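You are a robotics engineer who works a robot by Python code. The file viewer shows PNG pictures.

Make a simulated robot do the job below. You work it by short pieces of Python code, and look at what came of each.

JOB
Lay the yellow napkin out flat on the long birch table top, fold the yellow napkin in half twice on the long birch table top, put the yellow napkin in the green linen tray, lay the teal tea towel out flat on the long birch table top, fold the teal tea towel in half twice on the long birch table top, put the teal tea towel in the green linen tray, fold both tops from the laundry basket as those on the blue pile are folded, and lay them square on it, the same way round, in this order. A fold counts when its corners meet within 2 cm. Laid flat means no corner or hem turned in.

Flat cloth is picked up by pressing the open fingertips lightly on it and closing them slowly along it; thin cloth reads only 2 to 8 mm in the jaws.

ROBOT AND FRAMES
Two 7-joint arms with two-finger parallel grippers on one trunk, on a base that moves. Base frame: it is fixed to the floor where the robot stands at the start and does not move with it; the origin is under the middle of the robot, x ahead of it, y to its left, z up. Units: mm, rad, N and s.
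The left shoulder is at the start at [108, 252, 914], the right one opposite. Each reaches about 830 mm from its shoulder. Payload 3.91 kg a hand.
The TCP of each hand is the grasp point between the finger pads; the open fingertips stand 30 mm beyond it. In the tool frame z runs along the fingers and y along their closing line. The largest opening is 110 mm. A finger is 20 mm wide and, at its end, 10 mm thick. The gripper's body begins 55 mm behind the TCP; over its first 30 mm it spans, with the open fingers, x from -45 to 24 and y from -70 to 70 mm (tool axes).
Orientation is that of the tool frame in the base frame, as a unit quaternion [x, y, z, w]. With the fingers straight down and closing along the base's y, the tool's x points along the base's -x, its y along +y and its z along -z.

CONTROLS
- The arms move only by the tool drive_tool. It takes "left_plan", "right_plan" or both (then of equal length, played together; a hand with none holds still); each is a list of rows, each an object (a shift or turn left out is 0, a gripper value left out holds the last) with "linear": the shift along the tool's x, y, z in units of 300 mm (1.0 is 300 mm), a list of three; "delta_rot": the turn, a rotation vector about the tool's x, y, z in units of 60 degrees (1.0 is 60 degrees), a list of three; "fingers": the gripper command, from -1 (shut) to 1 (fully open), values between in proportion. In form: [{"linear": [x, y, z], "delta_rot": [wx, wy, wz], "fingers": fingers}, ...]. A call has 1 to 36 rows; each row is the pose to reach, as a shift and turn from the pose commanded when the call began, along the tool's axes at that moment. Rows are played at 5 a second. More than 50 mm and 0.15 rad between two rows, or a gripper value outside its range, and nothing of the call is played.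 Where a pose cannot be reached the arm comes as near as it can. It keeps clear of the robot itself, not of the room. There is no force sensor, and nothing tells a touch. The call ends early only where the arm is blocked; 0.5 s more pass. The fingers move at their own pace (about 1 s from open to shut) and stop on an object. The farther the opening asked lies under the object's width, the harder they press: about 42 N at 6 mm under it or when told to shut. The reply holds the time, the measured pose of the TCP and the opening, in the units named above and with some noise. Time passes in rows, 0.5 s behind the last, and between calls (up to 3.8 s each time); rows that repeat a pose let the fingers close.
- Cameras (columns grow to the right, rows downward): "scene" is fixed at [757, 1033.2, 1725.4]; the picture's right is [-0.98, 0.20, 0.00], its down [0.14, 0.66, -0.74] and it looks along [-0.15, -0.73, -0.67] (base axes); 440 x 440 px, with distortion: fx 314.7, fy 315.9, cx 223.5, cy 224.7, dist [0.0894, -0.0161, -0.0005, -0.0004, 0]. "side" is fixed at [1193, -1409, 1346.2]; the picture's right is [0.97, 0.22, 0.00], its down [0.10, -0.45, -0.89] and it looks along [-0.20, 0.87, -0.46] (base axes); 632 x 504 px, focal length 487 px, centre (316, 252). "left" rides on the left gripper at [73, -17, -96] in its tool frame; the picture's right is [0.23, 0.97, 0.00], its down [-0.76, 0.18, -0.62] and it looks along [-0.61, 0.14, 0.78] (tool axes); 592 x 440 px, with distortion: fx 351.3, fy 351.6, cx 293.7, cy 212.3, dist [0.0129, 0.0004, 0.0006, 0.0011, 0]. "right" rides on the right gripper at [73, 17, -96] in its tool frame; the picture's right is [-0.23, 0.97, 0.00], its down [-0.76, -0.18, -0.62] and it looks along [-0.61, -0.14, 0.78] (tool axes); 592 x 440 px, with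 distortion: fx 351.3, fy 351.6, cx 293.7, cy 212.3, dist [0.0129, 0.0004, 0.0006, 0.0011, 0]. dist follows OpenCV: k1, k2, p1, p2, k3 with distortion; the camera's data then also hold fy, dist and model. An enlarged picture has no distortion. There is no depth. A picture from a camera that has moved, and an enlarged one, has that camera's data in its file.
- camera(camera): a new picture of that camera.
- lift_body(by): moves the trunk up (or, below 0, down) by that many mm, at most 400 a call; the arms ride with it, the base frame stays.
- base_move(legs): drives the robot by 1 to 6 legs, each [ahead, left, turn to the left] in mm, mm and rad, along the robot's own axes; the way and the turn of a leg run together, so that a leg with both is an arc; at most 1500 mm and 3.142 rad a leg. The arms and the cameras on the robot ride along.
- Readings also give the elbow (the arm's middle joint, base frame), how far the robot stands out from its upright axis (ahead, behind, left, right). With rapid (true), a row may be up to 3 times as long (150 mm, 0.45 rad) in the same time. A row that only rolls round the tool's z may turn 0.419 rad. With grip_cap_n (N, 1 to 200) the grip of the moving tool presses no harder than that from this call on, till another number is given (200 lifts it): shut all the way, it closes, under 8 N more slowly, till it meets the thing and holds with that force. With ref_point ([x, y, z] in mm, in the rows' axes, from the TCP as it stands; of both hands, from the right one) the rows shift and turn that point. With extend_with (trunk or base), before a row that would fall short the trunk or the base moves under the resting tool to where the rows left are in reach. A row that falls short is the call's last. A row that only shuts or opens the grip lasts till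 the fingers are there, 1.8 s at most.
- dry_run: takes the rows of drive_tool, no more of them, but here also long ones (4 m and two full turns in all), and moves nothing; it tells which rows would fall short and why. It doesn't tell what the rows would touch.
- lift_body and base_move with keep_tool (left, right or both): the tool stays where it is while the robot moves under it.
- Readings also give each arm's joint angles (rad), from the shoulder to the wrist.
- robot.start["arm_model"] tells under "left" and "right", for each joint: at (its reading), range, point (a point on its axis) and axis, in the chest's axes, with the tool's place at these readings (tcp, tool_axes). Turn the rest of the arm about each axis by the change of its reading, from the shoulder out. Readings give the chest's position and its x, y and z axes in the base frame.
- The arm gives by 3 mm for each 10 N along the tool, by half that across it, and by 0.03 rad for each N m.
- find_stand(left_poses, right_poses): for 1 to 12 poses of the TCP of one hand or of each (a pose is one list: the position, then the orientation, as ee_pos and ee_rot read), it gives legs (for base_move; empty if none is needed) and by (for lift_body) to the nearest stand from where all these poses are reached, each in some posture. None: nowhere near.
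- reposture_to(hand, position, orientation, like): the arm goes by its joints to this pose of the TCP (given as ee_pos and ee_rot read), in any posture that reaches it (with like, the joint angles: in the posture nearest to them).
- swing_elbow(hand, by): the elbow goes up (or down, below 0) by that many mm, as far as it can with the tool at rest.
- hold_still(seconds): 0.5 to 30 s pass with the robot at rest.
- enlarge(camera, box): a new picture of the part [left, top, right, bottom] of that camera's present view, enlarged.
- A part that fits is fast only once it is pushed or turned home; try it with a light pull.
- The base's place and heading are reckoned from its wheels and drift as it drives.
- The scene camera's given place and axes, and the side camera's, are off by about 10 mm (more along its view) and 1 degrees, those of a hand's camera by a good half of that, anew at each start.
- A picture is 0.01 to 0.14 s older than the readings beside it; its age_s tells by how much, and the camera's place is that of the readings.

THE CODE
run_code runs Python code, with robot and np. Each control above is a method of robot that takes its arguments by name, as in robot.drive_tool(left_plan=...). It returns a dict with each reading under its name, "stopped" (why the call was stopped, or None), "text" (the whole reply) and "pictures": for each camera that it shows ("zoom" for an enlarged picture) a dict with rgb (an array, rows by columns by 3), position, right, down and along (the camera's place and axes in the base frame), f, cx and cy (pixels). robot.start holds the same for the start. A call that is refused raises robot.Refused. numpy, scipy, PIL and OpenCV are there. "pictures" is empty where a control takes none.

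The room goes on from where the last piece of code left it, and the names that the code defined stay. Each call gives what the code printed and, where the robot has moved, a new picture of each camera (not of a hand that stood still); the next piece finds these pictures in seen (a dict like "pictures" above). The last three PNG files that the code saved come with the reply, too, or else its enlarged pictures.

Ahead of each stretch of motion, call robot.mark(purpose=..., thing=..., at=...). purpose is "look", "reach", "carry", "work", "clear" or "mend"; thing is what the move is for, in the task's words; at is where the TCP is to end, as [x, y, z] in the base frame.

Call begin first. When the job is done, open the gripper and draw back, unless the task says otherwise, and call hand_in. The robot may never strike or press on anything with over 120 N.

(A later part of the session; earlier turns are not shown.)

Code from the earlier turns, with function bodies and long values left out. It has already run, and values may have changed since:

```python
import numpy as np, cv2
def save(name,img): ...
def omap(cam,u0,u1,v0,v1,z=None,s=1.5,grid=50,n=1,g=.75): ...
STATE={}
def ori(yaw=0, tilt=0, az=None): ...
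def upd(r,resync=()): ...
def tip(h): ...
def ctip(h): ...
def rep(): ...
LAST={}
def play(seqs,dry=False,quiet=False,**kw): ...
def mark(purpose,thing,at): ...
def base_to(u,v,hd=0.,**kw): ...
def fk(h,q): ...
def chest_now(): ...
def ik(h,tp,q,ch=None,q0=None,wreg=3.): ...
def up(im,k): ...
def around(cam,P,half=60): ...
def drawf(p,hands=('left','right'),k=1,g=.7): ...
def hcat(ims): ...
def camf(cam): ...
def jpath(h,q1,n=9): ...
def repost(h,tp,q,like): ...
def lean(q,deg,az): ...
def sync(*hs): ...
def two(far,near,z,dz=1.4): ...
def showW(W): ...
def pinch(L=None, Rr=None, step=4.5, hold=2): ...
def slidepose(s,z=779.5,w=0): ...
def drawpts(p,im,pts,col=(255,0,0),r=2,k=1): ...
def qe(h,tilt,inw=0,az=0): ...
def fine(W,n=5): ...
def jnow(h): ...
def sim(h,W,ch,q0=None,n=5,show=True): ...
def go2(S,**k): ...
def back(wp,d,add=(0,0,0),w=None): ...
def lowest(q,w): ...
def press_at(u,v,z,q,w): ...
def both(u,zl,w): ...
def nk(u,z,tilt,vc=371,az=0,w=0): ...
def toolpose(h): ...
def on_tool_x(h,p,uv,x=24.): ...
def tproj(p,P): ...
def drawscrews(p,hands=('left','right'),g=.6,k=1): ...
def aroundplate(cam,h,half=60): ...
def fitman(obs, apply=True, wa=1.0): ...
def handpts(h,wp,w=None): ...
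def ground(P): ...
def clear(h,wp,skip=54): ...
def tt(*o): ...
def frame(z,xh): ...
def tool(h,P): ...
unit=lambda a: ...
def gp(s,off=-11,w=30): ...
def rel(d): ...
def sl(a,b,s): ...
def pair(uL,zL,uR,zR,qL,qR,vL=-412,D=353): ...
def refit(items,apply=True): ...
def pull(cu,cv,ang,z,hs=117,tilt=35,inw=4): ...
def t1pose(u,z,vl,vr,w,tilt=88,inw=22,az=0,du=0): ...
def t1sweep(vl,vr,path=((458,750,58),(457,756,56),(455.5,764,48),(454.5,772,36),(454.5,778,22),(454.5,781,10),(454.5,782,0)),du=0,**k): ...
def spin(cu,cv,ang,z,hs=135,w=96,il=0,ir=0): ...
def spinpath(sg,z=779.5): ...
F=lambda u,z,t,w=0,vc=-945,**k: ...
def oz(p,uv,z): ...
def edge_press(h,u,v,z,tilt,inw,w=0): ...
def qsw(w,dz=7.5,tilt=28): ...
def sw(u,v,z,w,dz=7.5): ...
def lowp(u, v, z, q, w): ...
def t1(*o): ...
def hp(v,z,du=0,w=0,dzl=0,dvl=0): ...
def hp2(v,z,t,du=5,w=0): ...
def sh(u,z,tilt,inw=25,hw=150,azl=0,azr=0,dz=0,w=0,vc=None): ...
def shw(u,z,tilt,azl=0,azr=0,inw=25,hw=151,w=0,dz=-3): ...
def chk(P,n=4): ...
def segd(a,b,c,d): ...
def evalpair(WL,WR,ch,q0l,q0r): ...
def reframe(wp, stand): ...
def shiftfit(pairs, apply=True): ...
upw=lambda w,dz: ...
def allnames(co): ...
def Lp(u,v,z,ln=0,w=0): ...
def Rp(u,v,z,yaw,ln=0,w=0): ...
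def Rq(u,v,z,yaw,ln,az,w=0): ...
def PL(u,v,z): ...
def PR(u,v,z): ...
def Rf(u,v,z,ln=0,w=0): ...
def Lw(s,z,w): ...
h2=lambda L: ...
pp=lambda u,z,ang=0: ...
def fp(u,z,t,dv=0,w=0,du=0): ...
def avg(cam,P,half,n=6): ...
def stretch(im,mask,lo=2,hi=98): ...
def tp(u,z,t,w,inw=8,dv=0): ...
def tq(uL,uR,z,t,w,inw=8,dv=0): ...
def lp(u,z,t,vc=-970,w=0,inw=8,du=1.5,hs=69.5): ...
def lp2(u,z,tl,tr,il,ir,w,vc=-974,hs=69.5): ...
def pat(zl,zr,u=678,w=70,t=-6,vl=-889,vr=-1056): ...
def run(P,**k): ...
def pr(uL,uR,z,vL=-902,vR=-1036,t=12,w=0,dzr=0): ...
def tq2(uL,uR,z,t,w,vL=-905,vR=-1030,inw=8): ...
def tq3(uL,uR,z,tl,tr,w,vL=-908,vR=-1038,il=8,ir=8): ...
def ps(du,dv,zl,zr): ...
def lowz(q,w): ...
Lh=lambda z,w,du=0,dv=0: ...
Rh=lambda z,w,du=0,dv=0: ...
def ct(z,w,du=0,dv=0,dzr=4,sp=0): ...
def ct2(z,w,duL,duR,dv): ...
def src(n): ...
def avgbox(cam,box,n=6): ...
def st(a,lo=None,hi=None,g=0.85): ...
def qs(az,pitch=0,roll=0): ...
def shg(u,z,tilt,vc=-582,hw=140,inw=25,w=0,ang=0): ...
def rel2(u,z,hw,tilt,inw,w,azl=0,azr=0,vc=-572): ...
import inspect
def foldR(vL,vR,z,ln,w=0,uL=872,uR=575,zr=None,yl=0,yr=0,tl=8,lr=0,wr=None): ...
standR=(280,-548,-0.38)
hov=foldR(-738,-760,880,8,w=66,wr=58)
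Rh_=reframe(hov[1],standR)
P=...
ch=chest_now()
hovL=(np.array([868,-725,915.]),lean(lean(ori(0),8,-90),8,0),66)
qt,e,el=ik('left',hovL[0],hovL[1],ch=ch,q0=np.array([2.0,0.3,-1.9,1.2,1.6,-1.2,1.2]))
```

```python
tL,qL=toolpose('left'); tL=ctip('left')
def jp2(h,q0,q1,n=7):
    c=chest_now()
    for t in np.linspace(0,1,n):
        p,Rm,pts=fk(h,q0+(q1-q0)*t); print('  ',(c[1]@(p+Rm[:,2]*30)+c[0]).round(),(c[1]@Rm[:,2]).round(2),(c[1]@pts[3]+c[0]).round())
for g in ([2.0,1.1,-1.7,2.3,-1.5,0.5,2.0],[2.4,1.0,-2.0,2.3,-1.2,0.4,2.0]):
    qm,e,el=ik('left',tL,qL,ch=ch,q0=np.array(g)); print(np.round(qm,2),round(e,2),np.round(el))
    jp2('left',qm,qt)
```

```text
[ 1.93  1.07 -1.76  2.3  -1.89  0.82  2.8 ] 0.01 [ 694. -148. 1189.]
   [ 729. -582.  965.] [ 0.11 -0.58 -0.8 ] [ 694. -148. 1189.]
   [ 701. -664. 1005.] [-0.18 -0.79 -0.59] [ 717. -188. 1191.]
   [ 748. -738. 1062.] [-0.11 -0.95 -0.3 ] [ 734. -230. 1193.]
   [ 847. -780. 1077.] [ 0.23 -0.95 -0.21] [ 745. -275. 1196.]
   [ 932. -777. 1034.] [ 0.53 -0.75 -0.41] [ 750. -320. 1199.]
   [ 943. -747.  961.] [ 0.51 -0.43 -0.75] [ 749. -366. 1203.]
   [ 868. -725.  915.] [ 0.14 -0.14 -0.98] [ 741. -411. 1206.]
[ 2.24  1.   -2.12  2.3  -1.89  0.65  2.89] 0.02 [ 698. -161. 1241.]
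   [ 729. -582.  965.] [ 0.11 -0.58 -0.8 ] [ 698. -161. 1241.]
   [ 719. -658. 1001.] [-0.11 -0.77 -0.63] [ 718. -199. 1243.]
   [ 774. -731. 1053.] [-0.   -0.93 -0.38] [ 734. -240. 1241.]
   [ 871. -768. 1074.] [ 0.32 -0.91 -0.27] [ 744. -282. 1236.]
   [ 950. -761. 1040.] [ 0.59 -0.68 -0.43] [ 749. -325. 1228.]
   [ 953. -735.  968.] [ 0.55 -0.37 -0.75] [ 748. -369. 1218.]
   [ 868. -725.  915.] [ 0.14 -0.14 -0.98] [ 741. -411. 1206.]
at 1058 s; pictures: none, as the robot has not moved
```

```python
qm2=np.array([1.85,0.5,-1.75,1.6,-1.0,0.15,2.5])
jp2('left',jnow('left'),qm2); print(); jp2('left',qm2,qt)
```

```text
[ 728. -582.  964.] [ 0.11 -0.59 -0.8 ] [ 614. -234.  943.]
   [ 693. -663.  987.] [-0.09 -0.72 -0.69] [ 650. -257.  967.]
   [ 661. -723. 1007.] [-0.27 -0.77 -0.58] [ 681. -278.  998.]
   [ 646. -767. 1019.] [-0.36 -0.8  -0.48] [ 707. -296. 1034.]
   [ 659. -801. 1023.] [-0.36 -0.84 -0.4 ] [ 728. -310. 1075.]
   [ 708. -825. 1023.] [-0.25 -0.9  -0.36] [ 742. -320. 1119.]
   [ 793. -831. 1027.] [-0.03 -0.95 -0.33] [ 749. -325. 1166.]

   [ 793. -831. 1027.] [-0.03 -0.95 -0.33] [ 749. -325. 1166.]
   [ 839. -849. 1059.] [ 0.15 -0.97 -0.19] [ 750. -340. 1172.]
   [ 898. -846. 1063.] [ 0.38 -0.9  -0.19] [ 749. -354. 1178.]
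   [ 946. -824. 1035.] [ 0.57 -0.75 -0.34] [ 748. -369. 1185.]
   [ 961. -789.  987.] [ 0.61 -0.53 -0.59] [ 747. -383. 1192.]
   [ 933. -752.  940.] [ 0.46 -0.31 -0.83] [ 744. -397. 1199.]
   [ 868. -725.  915.] [ 0.14 -0.14 -0.98] [ 741. -411. 1206.]
at 1058 s; pictures: none, as the robot has not moved
```

```python
mark('reach','grey top',hovL[0])
r=robot.swing_elbow(hand='left',by=285); upd(r,('left',)); print(r['stopped'], r['text'][:200]); rep()
jp2('left',jnow('left'),qt)
```

```text
None t: 1061.3
left_ee_pos: [860.2, -306.4, 989.4]
left_ee_rot: [0.734, 0.602, -0.064, 0.307]
left_grip_width: 45.0
left_joint angles: [2.162, 1.028, -2.026, 2.307, -1.895, 0.696, 2.864]
left_elbow: [714.3
l tip [ 728.7 -581.6  965.3] err [0. 0. 0.] 0.000 w 45.0 j [ 2.16  1.03 -2.03  2.31 -1.9   0.7   2.86] el [ 699. -156. 1225.]
r tip [ 571.7 -765.4  879. ] err [-0.   0.2  0.1] 0.000 w 57.1 j [ 1.14  0.42 -1.06  2.14  0.99 -2.02  1.02] el [ 397. -992.  980.]
   [ 729. -581.  962.] [ 0.11 -0.59 -0.8 ] [ 615. -233.  941.]
   [ 624. -699. 1049.] [-0.46 -0.8  -0.38] [ 654. -273.  964.]
   [ 604. -762. 1158.] [-0.59 -0.79  0.15] [ 688. -310.  997.]
   [ 683. -841. 1185.] [-0.27 -0.91  0.33] [ 715. -343. 1040.]
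   [ 788. -896. 1092.] [ 0.14 -0.99 -0.05] [ 734. -371. 1090.]
   [ 860. -848.  961.] [ 0.31 -0.69 -0.65] [ 743. -394. 1145.]
   [ 869. -725.  912.] [ 0.14 -0.14 -0.98] [ 743. -411. 1203.]
at 1061 s; pictures: scene, side
```

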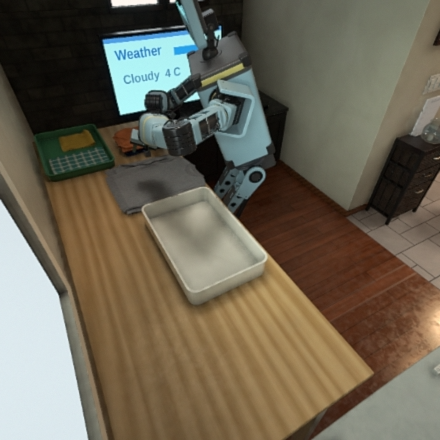

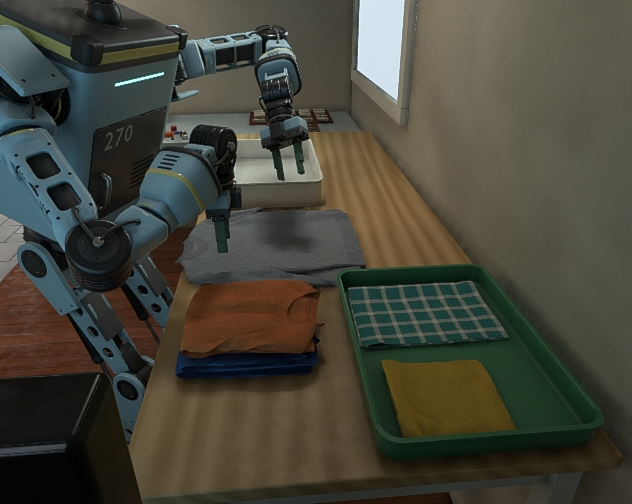

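```python
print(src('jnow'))
LAST['r']=r
q0=np.array(STATE['left_joint angles']); print(q0)
jp2('left',q0,qt)
assert q0[0]>2.0
r=repost('left',hovL[0],hovL[1],qt); LAST['r']=r
sync('left')
```

```text
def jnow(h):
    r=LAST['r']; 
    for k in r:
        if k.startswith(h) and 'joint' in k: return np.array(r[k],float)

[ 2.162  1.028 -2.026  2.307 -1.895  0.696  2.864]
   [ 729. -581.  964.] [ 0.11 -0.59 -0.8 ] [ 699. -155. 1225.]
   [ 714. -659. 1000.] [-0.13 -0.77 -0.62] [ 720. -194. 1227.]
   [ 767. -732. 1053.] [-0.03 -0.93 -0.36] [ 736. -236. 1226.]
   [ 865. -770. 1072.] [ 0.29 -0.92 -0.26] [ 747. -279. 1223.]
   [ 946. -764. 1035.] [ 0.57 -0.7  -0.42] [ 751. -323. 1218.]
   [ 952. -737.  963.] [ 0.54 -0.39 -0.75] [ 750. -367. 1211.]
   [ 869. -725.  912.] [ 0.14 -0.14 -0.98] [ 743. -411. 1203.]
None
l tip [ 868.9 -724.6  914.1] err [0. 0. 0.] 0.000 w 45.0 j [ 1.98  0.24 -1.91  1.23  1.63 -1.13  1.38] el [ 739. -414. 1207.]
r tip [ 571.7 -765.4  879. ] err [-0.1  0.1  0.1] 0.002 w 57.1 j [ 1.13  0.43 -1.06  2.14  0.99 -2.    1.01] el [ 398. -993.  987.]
at 1067 s; pictures: scene, left, side
```

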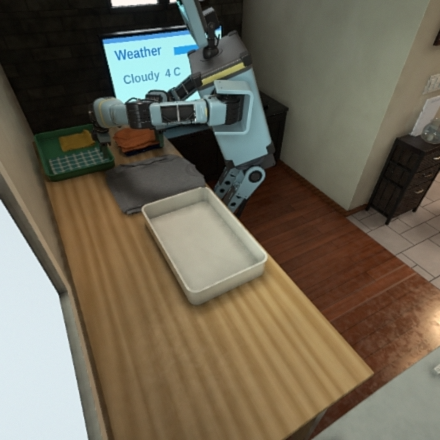

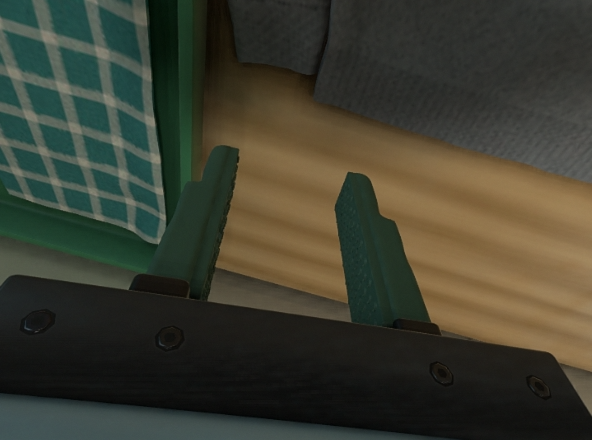

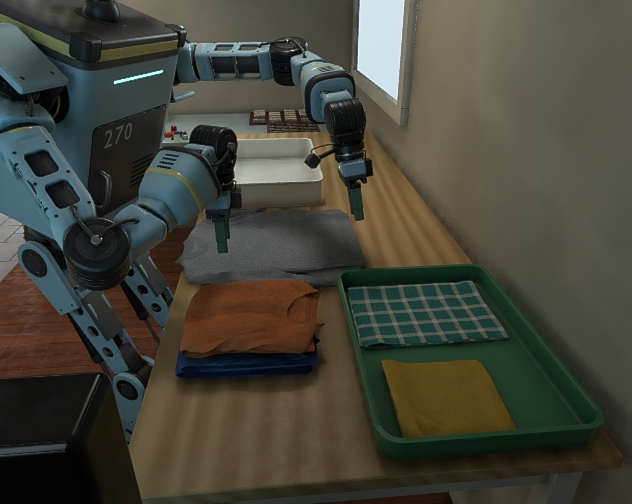

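```python
lz=avgbox('left',[170,0,420,186],3); rz=avgbox('right',[200,0,450,186],3)
save('a.png',up(st(lz['rgb'],10,130),2)); save('b.png',up(st(rz['rgb'],10,130),2))
za=aroundplate('side','right',75); zb=aroundplate('side','left',75)
save('c.png',hcat([drawscrews(za,k=1),drawscrews(zb,k=1)]))
```

```text
at 1067 s; pictures: a.png, b.png, c.png
```

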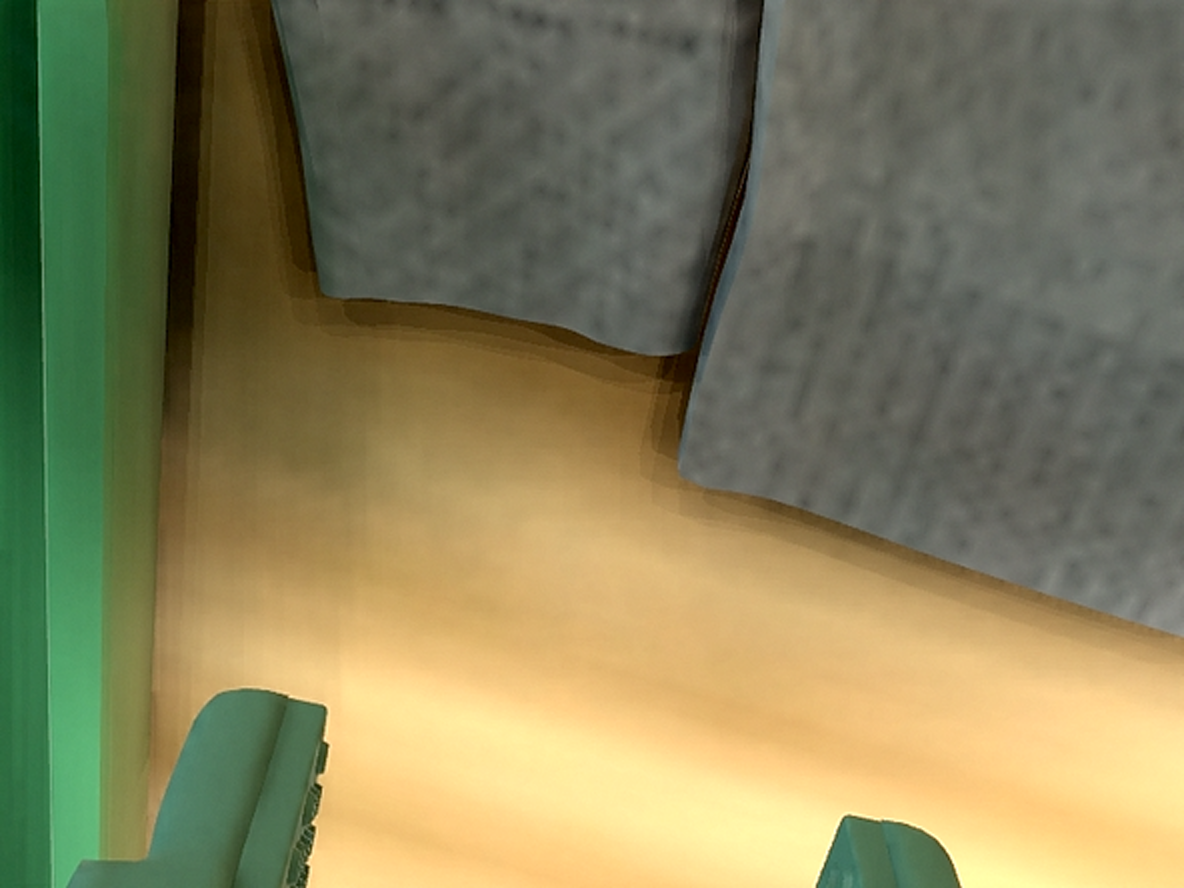

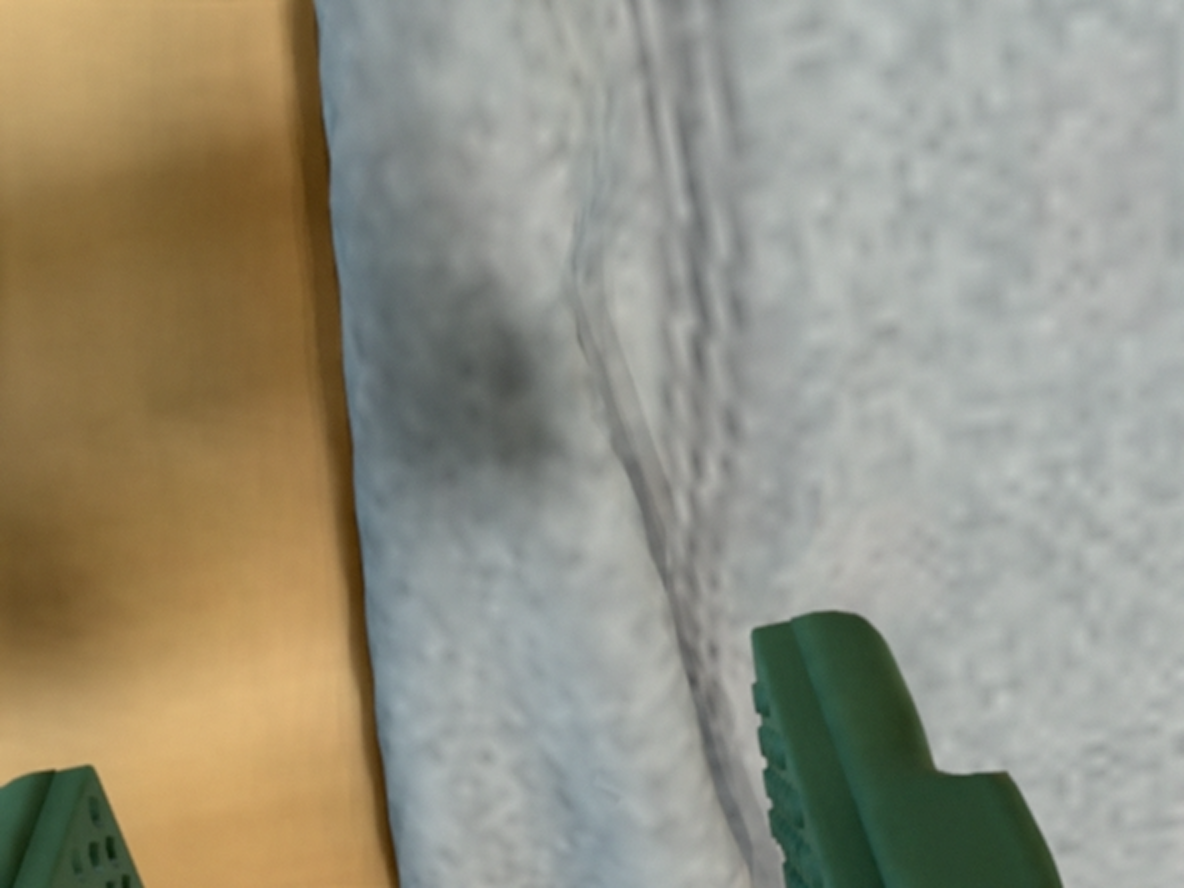

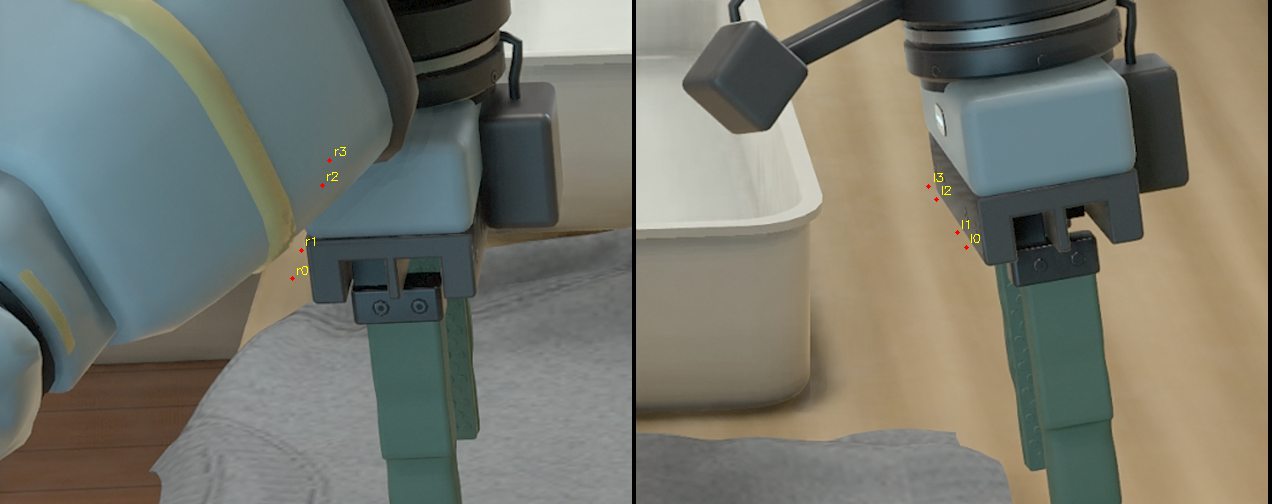

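```python
print('hem corner L-cam',oz(lz,(680/2,470/2),787),' cuff corner',oz(lz,(322/2,293/2),785), 'cuff inner',oz(lz,(690/2,350/2),785))
print('tray rim outer',oz(lz,(105/2,300/2),825),oz(lz,(100/2,800/2),825),'foot',oz(lz,(168/2,300/2),781))
print('sleeve outer R-cam',oz(rz,(352/2,450/2),792),oz(rz,(325/2,100/2),792),oz(rz,(385/2,780/2),792),'seam',oz(rz,(700/2,300/2),786),oz(rz,(680/2,100/2),786))
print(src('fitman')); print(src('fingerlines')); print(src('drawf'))
zs1=around('side',tip('left')+[0,0,30],55); zs2=around('side',tip('right')+[0,0,30],55)
save('a.png',drawf(zs1) if False else up(zs1['rgb'],2)); save('b.png',up(zs2['rgb'],2))
```

```text
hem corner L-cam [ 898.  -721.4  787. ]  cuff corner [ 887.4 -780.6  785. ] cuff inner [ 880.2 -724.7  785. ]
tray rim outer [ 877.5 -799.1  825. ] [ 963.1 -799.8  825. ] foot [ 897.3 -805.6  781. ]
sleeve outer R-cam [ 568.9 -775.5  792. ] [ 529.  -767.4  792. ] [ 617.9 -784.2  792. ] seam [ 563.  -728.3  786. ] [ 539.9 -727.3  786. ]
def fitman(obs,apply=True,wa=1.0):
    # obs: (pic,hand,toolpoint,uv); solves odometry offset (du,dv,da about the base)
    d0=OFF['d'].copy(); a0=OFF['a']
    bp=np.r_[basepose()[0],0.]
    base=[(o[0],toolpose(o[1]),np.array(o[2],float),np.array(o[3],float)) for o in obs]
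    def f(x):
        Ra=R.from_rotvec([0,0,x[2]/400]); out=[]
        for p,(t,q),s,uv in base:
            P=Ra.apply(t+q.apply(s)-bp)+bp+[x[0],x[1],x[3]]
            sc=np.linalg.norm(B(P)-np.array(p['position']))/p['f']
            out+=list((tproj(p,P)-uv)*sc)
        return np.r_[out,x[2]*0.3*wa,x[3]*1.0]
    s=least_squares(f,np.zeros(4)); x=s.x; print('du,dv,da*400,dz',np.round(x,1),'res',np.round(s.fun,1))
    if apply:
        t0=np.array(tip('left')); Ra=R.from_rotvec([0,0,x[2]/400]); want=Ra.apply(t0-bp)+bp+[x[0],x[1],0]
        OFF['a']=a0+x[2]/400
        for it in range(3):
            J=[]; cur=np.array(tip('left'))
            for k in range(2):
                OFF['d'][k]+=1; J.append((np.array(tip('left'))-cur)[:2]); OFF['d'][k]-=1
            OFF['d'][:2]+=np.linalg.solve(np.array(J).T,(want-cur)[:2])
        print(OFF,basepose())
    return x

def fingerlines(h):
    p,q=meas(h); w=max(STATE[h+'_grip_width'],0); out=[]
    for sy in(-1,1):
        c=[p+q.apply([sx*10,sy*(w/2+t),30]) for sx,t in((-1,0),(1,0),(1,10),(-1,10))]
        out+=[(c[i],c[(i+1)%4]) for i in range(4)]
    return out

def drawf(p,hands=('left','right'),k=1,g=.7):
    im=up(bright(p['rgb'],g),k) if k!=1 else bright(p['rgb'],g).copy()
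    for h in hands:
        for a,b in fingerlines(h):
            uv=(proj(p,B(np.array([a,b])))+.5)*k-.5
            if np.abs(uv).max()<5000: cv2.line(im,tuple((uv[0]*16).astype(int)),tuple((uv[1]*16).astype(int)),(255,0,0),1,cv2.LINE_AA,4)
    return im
at 1067 s; pictures: a.png, b.png
```

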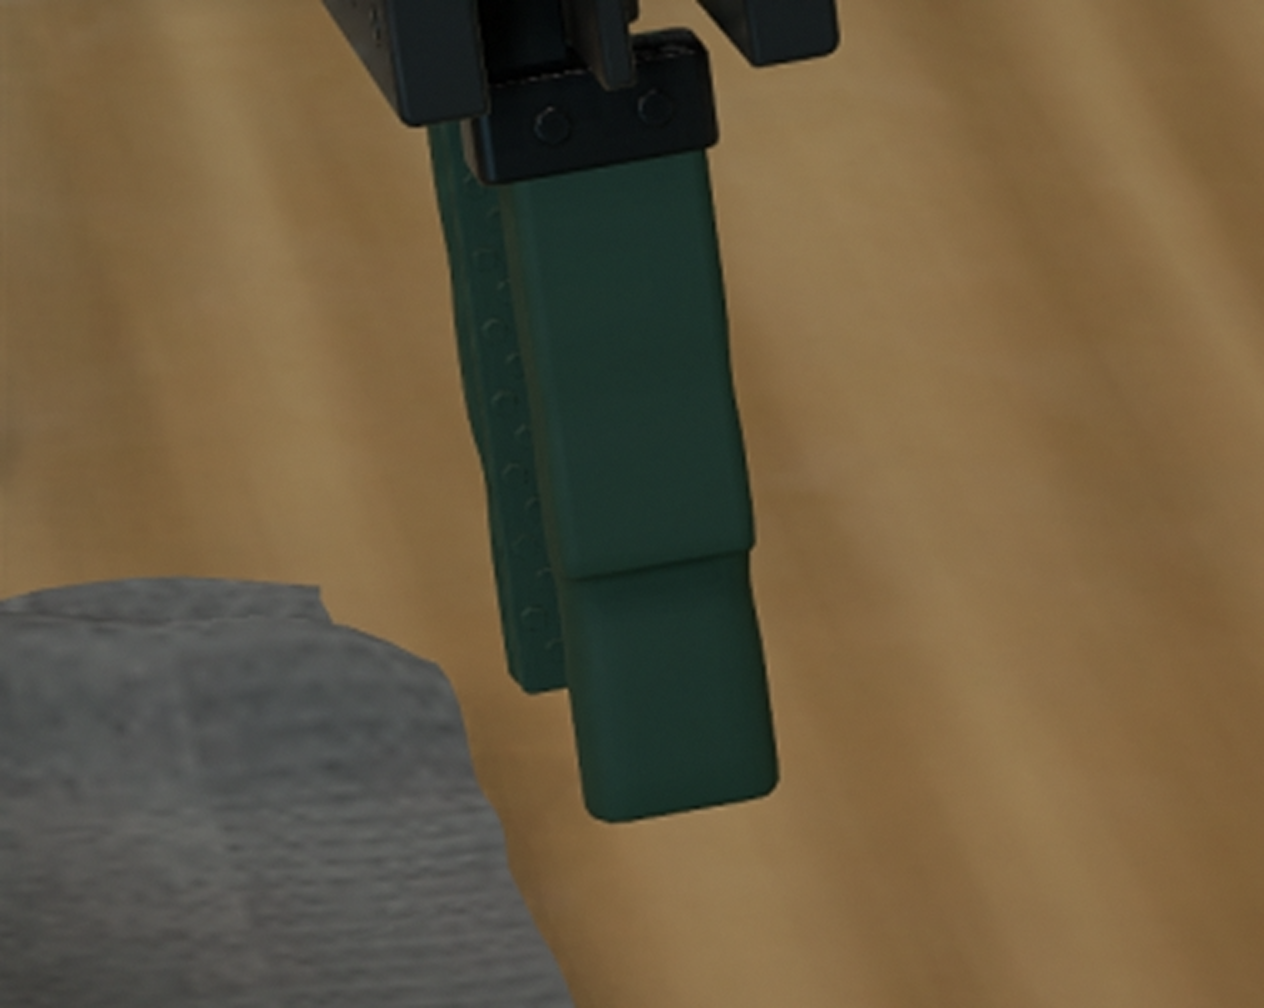

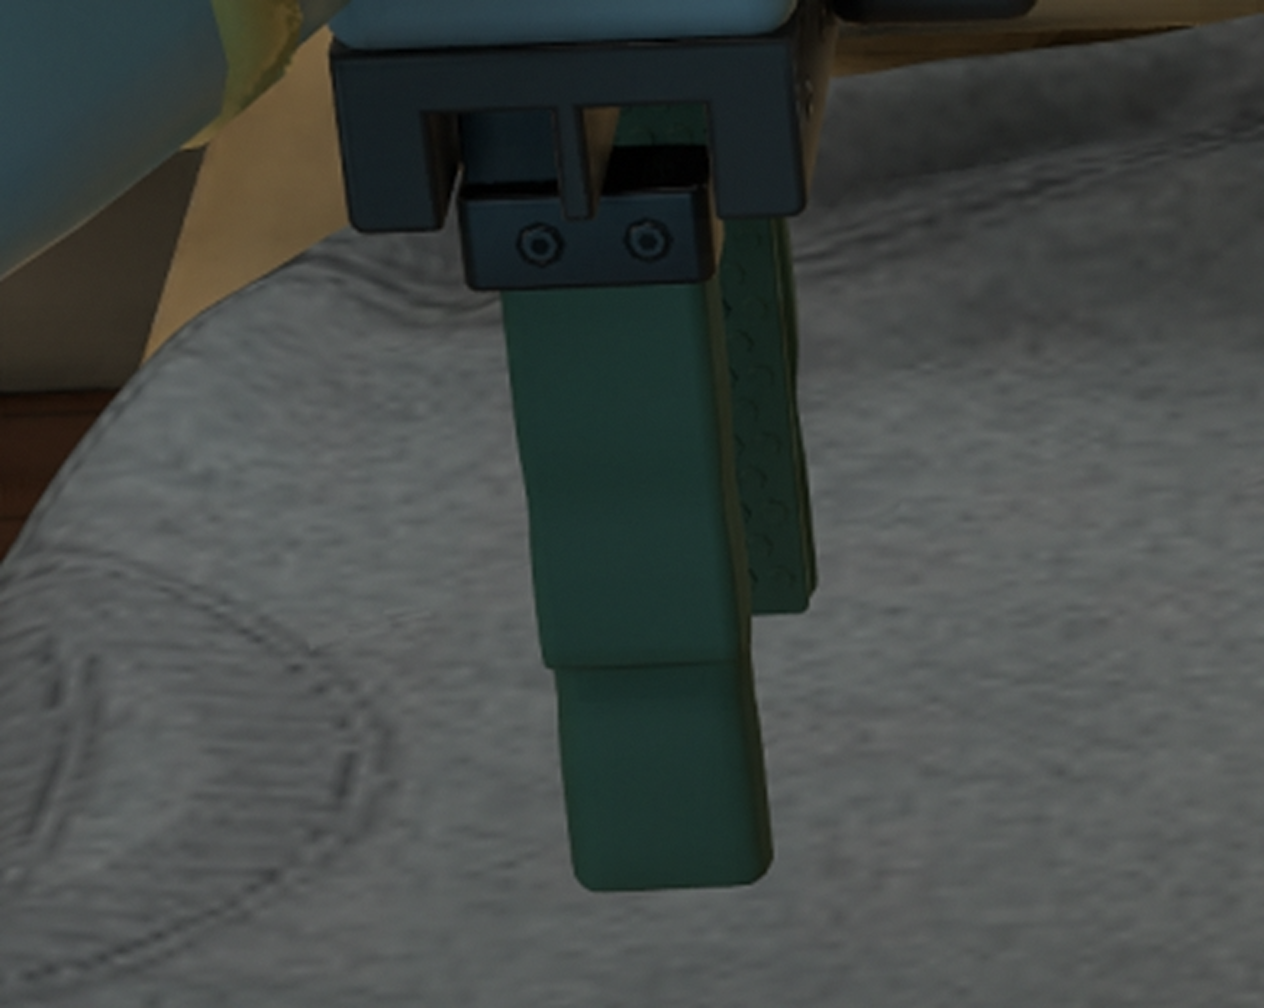

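```python
qB=lean(ori(0),6,0); qA=lean(ori(0),6,0)
def BA(vB,zB,wB,vA,zA,wA,lnB=0,uB=866,uA=556,lnA=0):
    return ((np.array([uB,vB,zB],float),lean(qB,lnB,-90),wB),(np.array([uA,vA,zA],float),lean(qA,lnA,-90),wA))
P=[BA(-739,835,68,-756,835,52),BA(-739,800,68,-756,800,52),BA(-739,783,68,-756,783.5,52)]
print(chk(P))
mark('reach','grey top',P[-1][0][0])
run(P,v=28,vw=10,quiet=True)
rep()
save('a.png',hcat([st(camf('left')['rgb'],10,140),st(camf('right')['rgb'],10,140)]))
```

```text
[('left', 1.7, (26.5, array([ 853., -705.,  807.]))), ('right', 2.2, (27.0, array([ 543., -730.,  807.])))]
dry 6 rows: every row is in reach
l tip [ 864.5 -737.4  784.4] err [-1.5  1.6  1.4] 0.003 w 67.9 j [ 1.72 -0.02 -1.94  0.74  1.6  -1.13  1.2 ] el [ 703. -484. 1120.]
r tip [ 556.5 -754.8  783.9] err [0.6 1.3 0.4] 0.004 w 52.2 j [ 1.09  0.53 -1.34  2.12  0.76 -1.67  1.04] el [  365. -1011.   979.]
at 1069 s; pictures: scene, right, left, side, a.png
```

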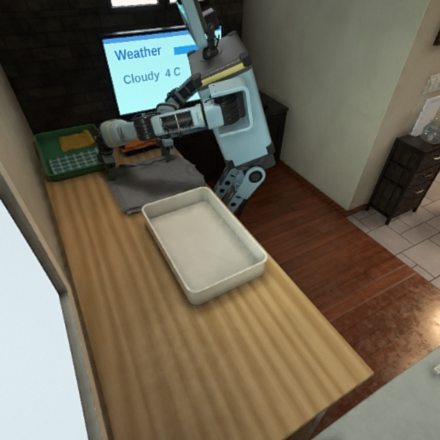

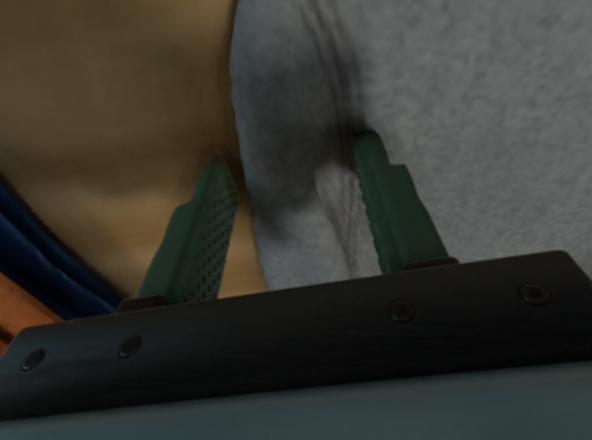

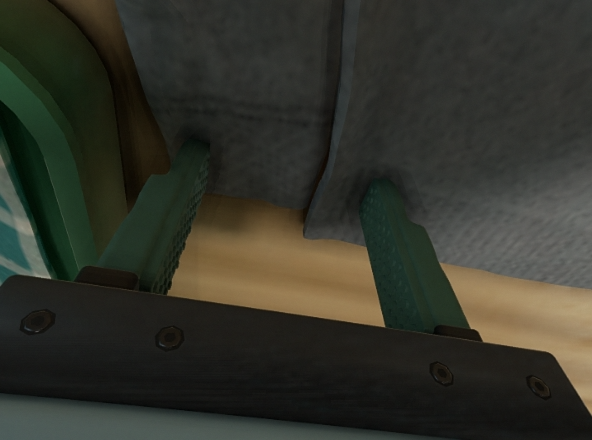

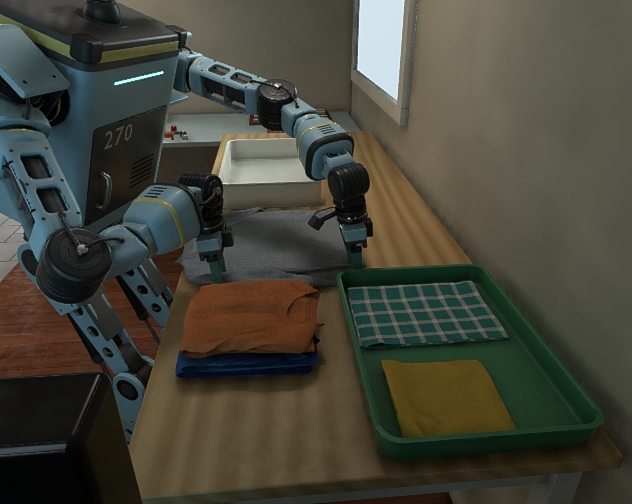

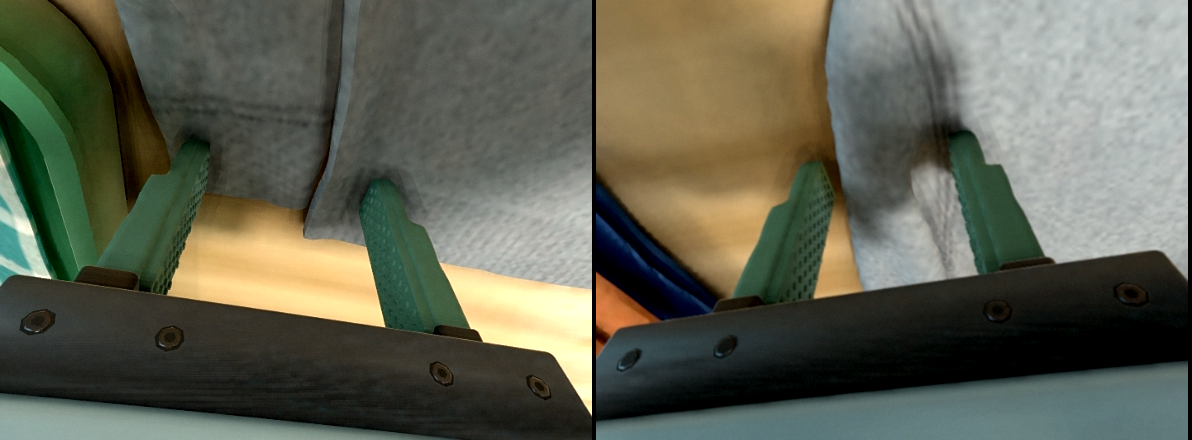

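```python
n=12; seqs={'left':[],'right':[]}
for i in range(n+2):
    s=min(1,(i+1)/n)
    a,b=BA(-739+29*s,781.5,68*(1-s),-756+20*s,782.5,52*(1-s))
    seqs['left'].append(a); seqs['right'].append(b)
r=play(seqs,quiet=True)
rep()
save('a.png',hcat([st(camf('left')['rgb'],10,140),st(camf('right')['rgb'],10,140)]))
D1=avg('side',np.array([700,-700,800]),200,2); save('c.png',up(st(D1['rgb'],20,140),2))
```

```text
l tip [ 864.9 -709.6  782.7] err [-0.9  0.2  1.2] 0.008 w 4.7 j [ 1.76  0.08 -2.    0.91  1.61 -1.1   1.27] el [ 722. -462. 1130.]
r tip [ 556.5 -735.8  783.4] err [0.5 0.  0.9] 0.005 w 4.7 j [ 1.09  0.48 -1.37  2.11  0.74 -1.68  1.08] el [  372. -1001.   972.]
at 1072 s; pictures: scene, right, left, side, a.png, c.png
```

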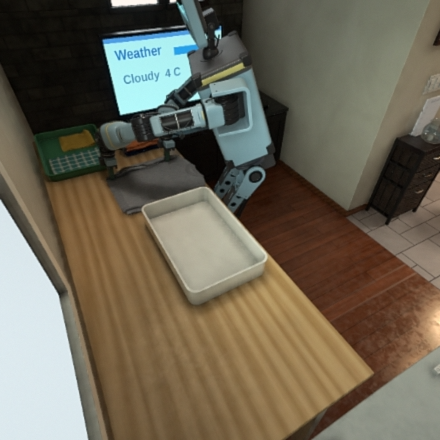

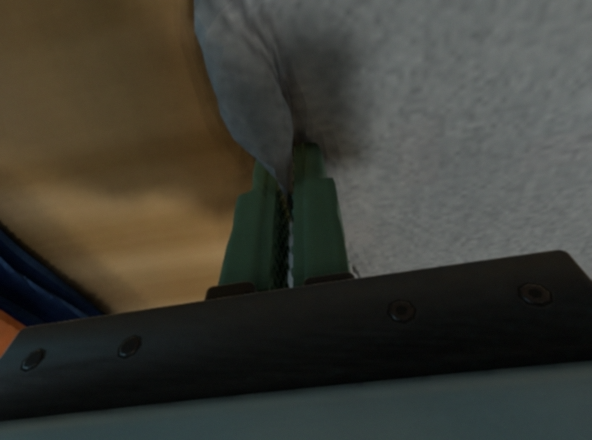

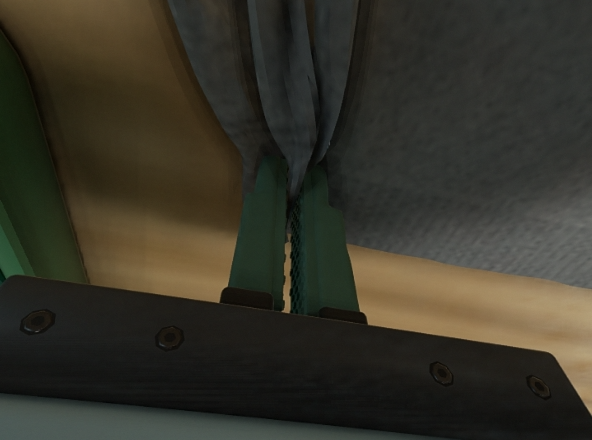

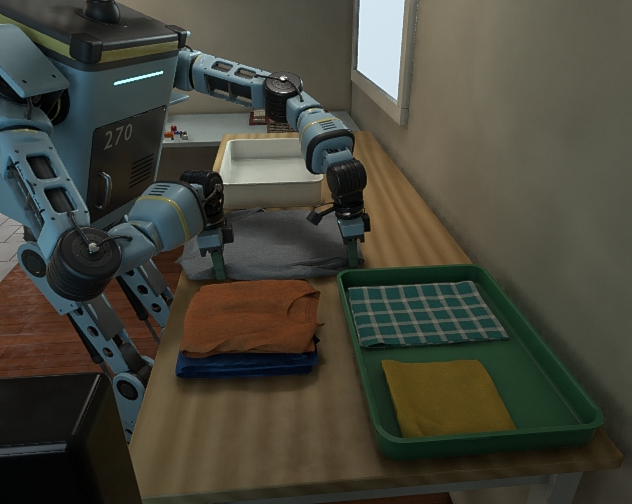

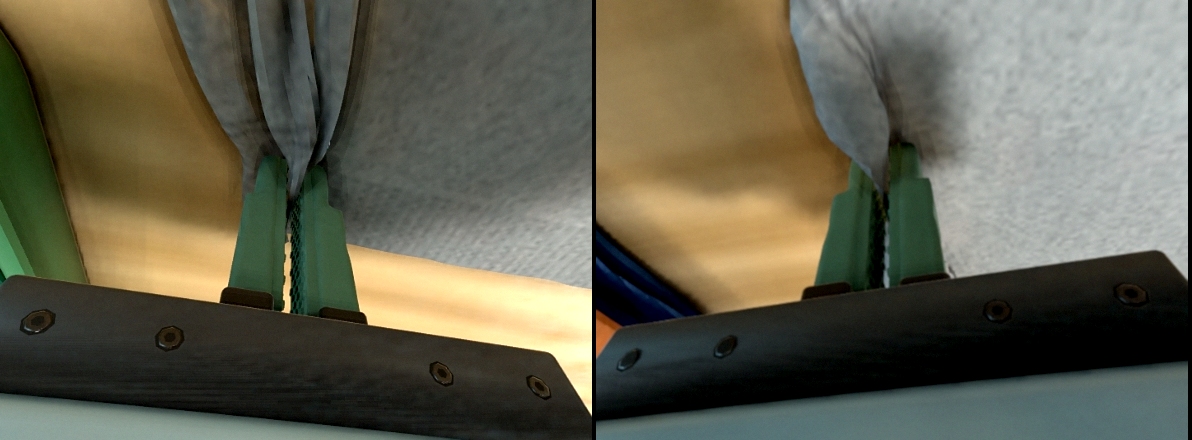

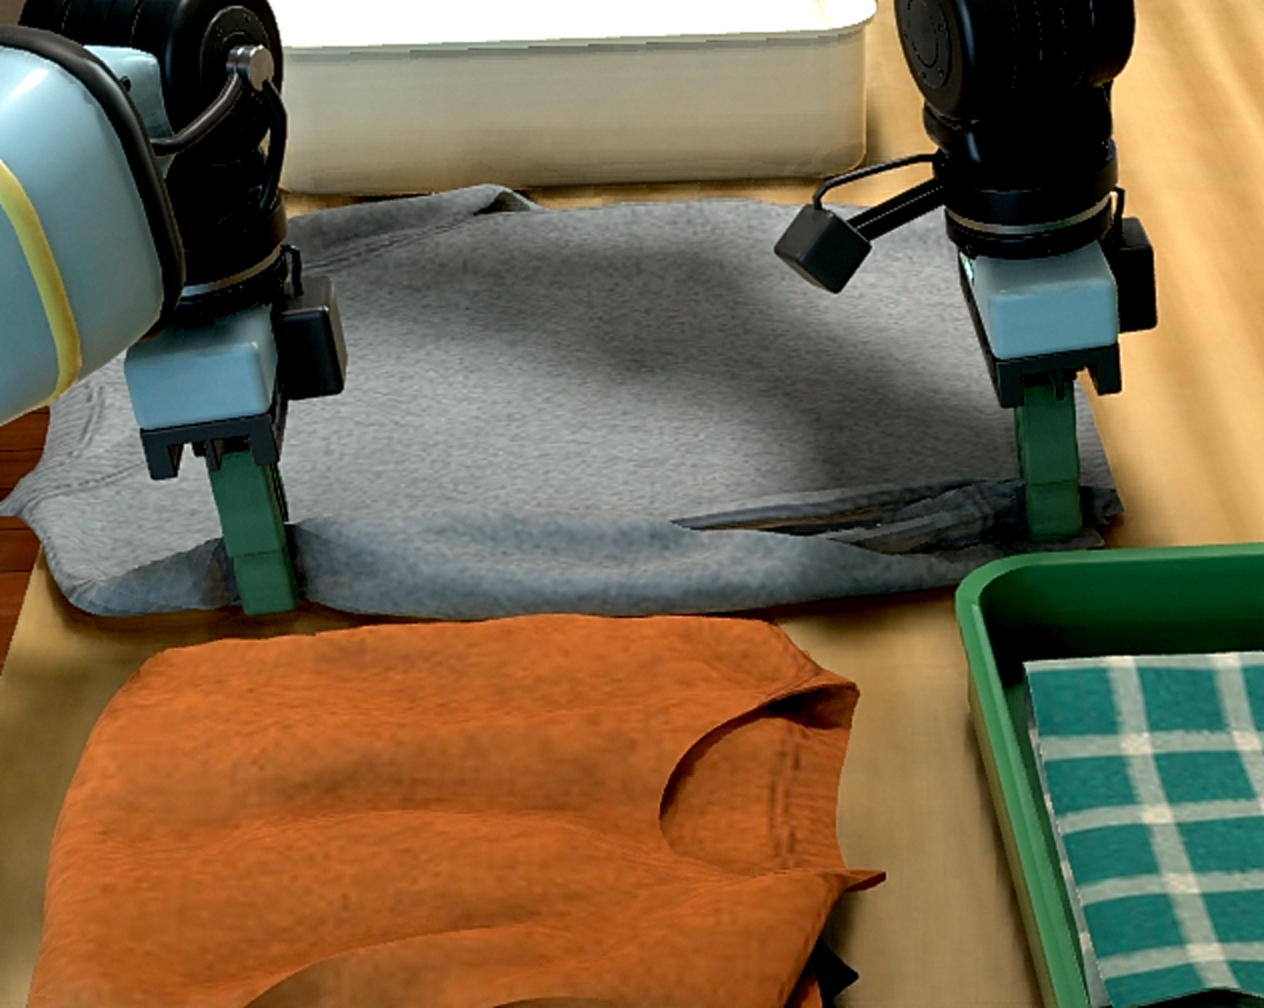

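```python
P=[BA(-694,815,0,-716,822,0,lnB=10,uB=867,uA=555),BA(-664,840,0,-678,858,0,lnB=25,uB=868,uA=554),BA(-638,846,0,-632,864,0,lnB=42,uB=868,uA=554)]
mark('work','grey top',P[-1][0][0])
run(P,v=16,vr=0.1,quiet=True)
rep()
D1=avg('side',np.array([680,-660,810]),220,2); save('c.png',up(st(D1['rgb'],20,140),2))
S1=avg('scene',np.array([680,-620,800]),250,2); save('b.png',up(st(S1['rgb'],20,170),2))
```

```text
dry 11 rows: every row is in reach
l tip [ 867.  -637.3  846.9] err [-0.8  0.7  0.9] 0.006 w 4.7 j [ 1.71  0.78 -1.82  1.59  1.66 -0.46  1.11] el [ 728. -234. 1133.]
r tip [ 552.7 -631.   865.3] err [-1.3  0.8  1.3] 0.004 w 4.7 j [ 1.44  0.17 -1.56  2.13  1.02 -1.74  1.51] el [ 490. -935. 1041.]
at 1076 s; pictures: scene, right, left, side, c.png, b.png
```

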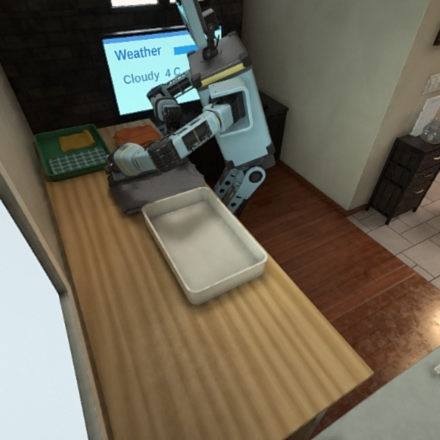

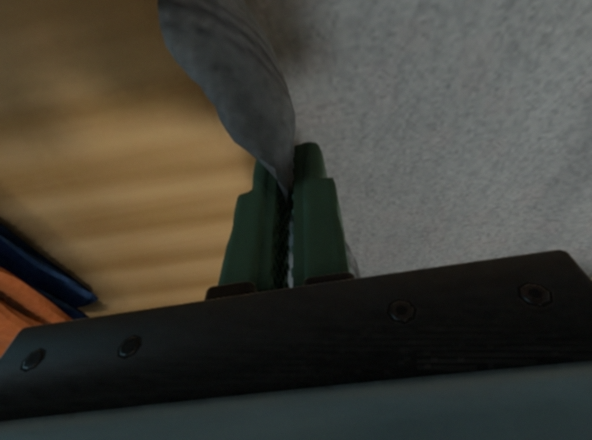

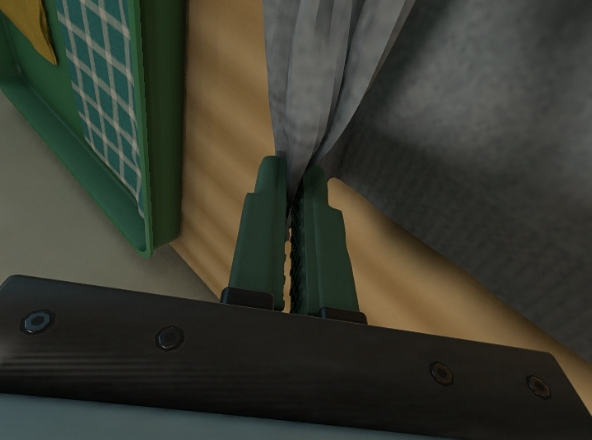

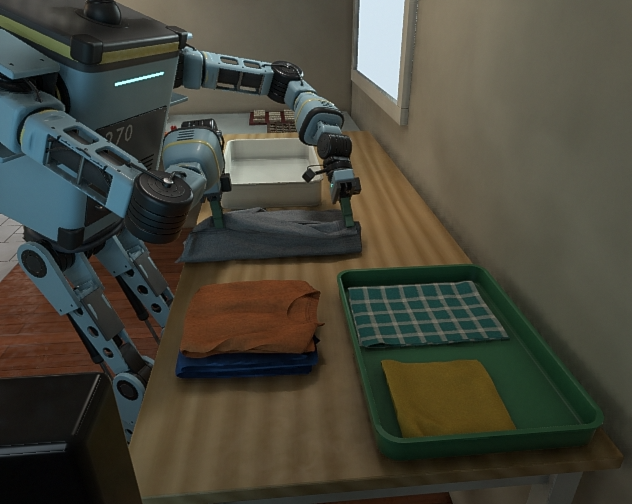

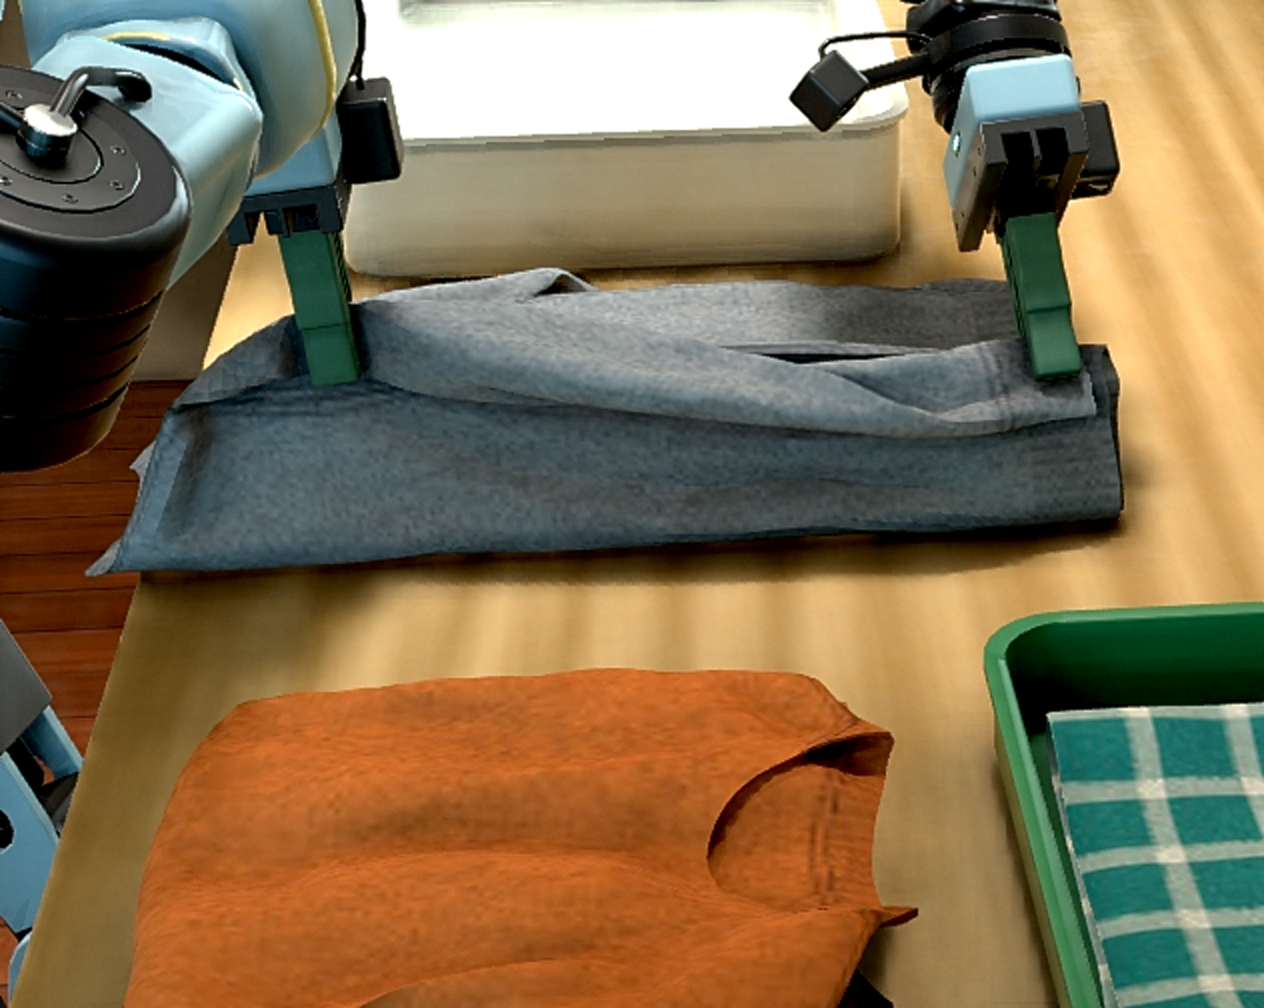

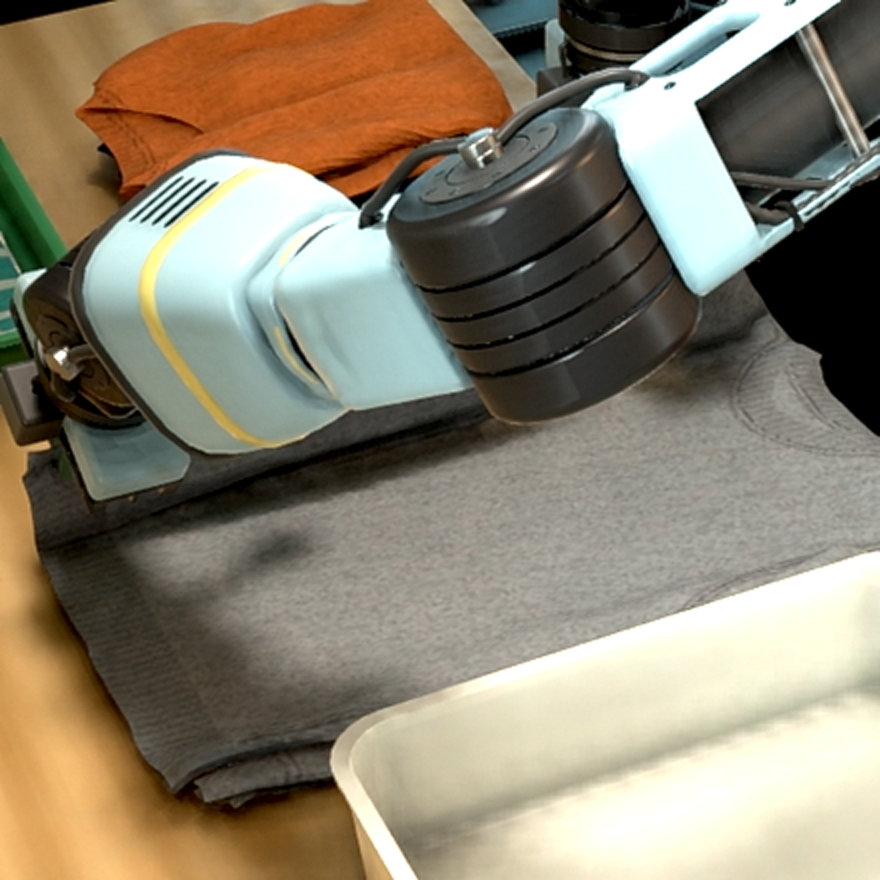

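```python
P=[BA(-634,826,0,-622,838,0,lnB=50,uB=867,uA=555,lnA=4),BA(-636,806,0,-620,812,0,lnB=55,uB=867,uA=555,lnA=8)]
print(chk(P))
mark('work','grey top',P[-1][0][0])
run(P,v=12,vr=0.1,quiet=True)
rep()
D1=avg('side',np.array([680,-660,810]),220,2); save('c.png',up(st(D1['rgb'],20,140),2))
save('a.png',omap('side',420,940,-760,-340,z=788,s=1.7,n=2))
save('b.png',hcat([st(camf('left')['rgb'],10,140),st(camf('right')['rgb'],10,140)]))
```

```text
[('left', 16.9, (15.4, array([ 834., -529.,  796.]))), ('right', 29.3, (53.1, array([ 542., -601.,  833.])))]
dry 6 rows: every row is in reach
l tip [ 865.3 -636.5  807.3] err [-1.6 -0.5  1.3] 0.004 w 4.7 j [ 1.35  0.79 -1.5   1.47  2.   -0.36  0.53] el [ 700. -212. 1057.]
r tip [ 553.4 -619.5  811.5] err [-1.5  0.3 -0.4] 0.006 w 4.7 j [ 1.41  0.05 -1.71  1.96  0.93 -1.76  1.52] el [ 497. -897. 1026.]
at 1078 s; pictures: scene, right, left, side, c.png, a.png, b.png
```

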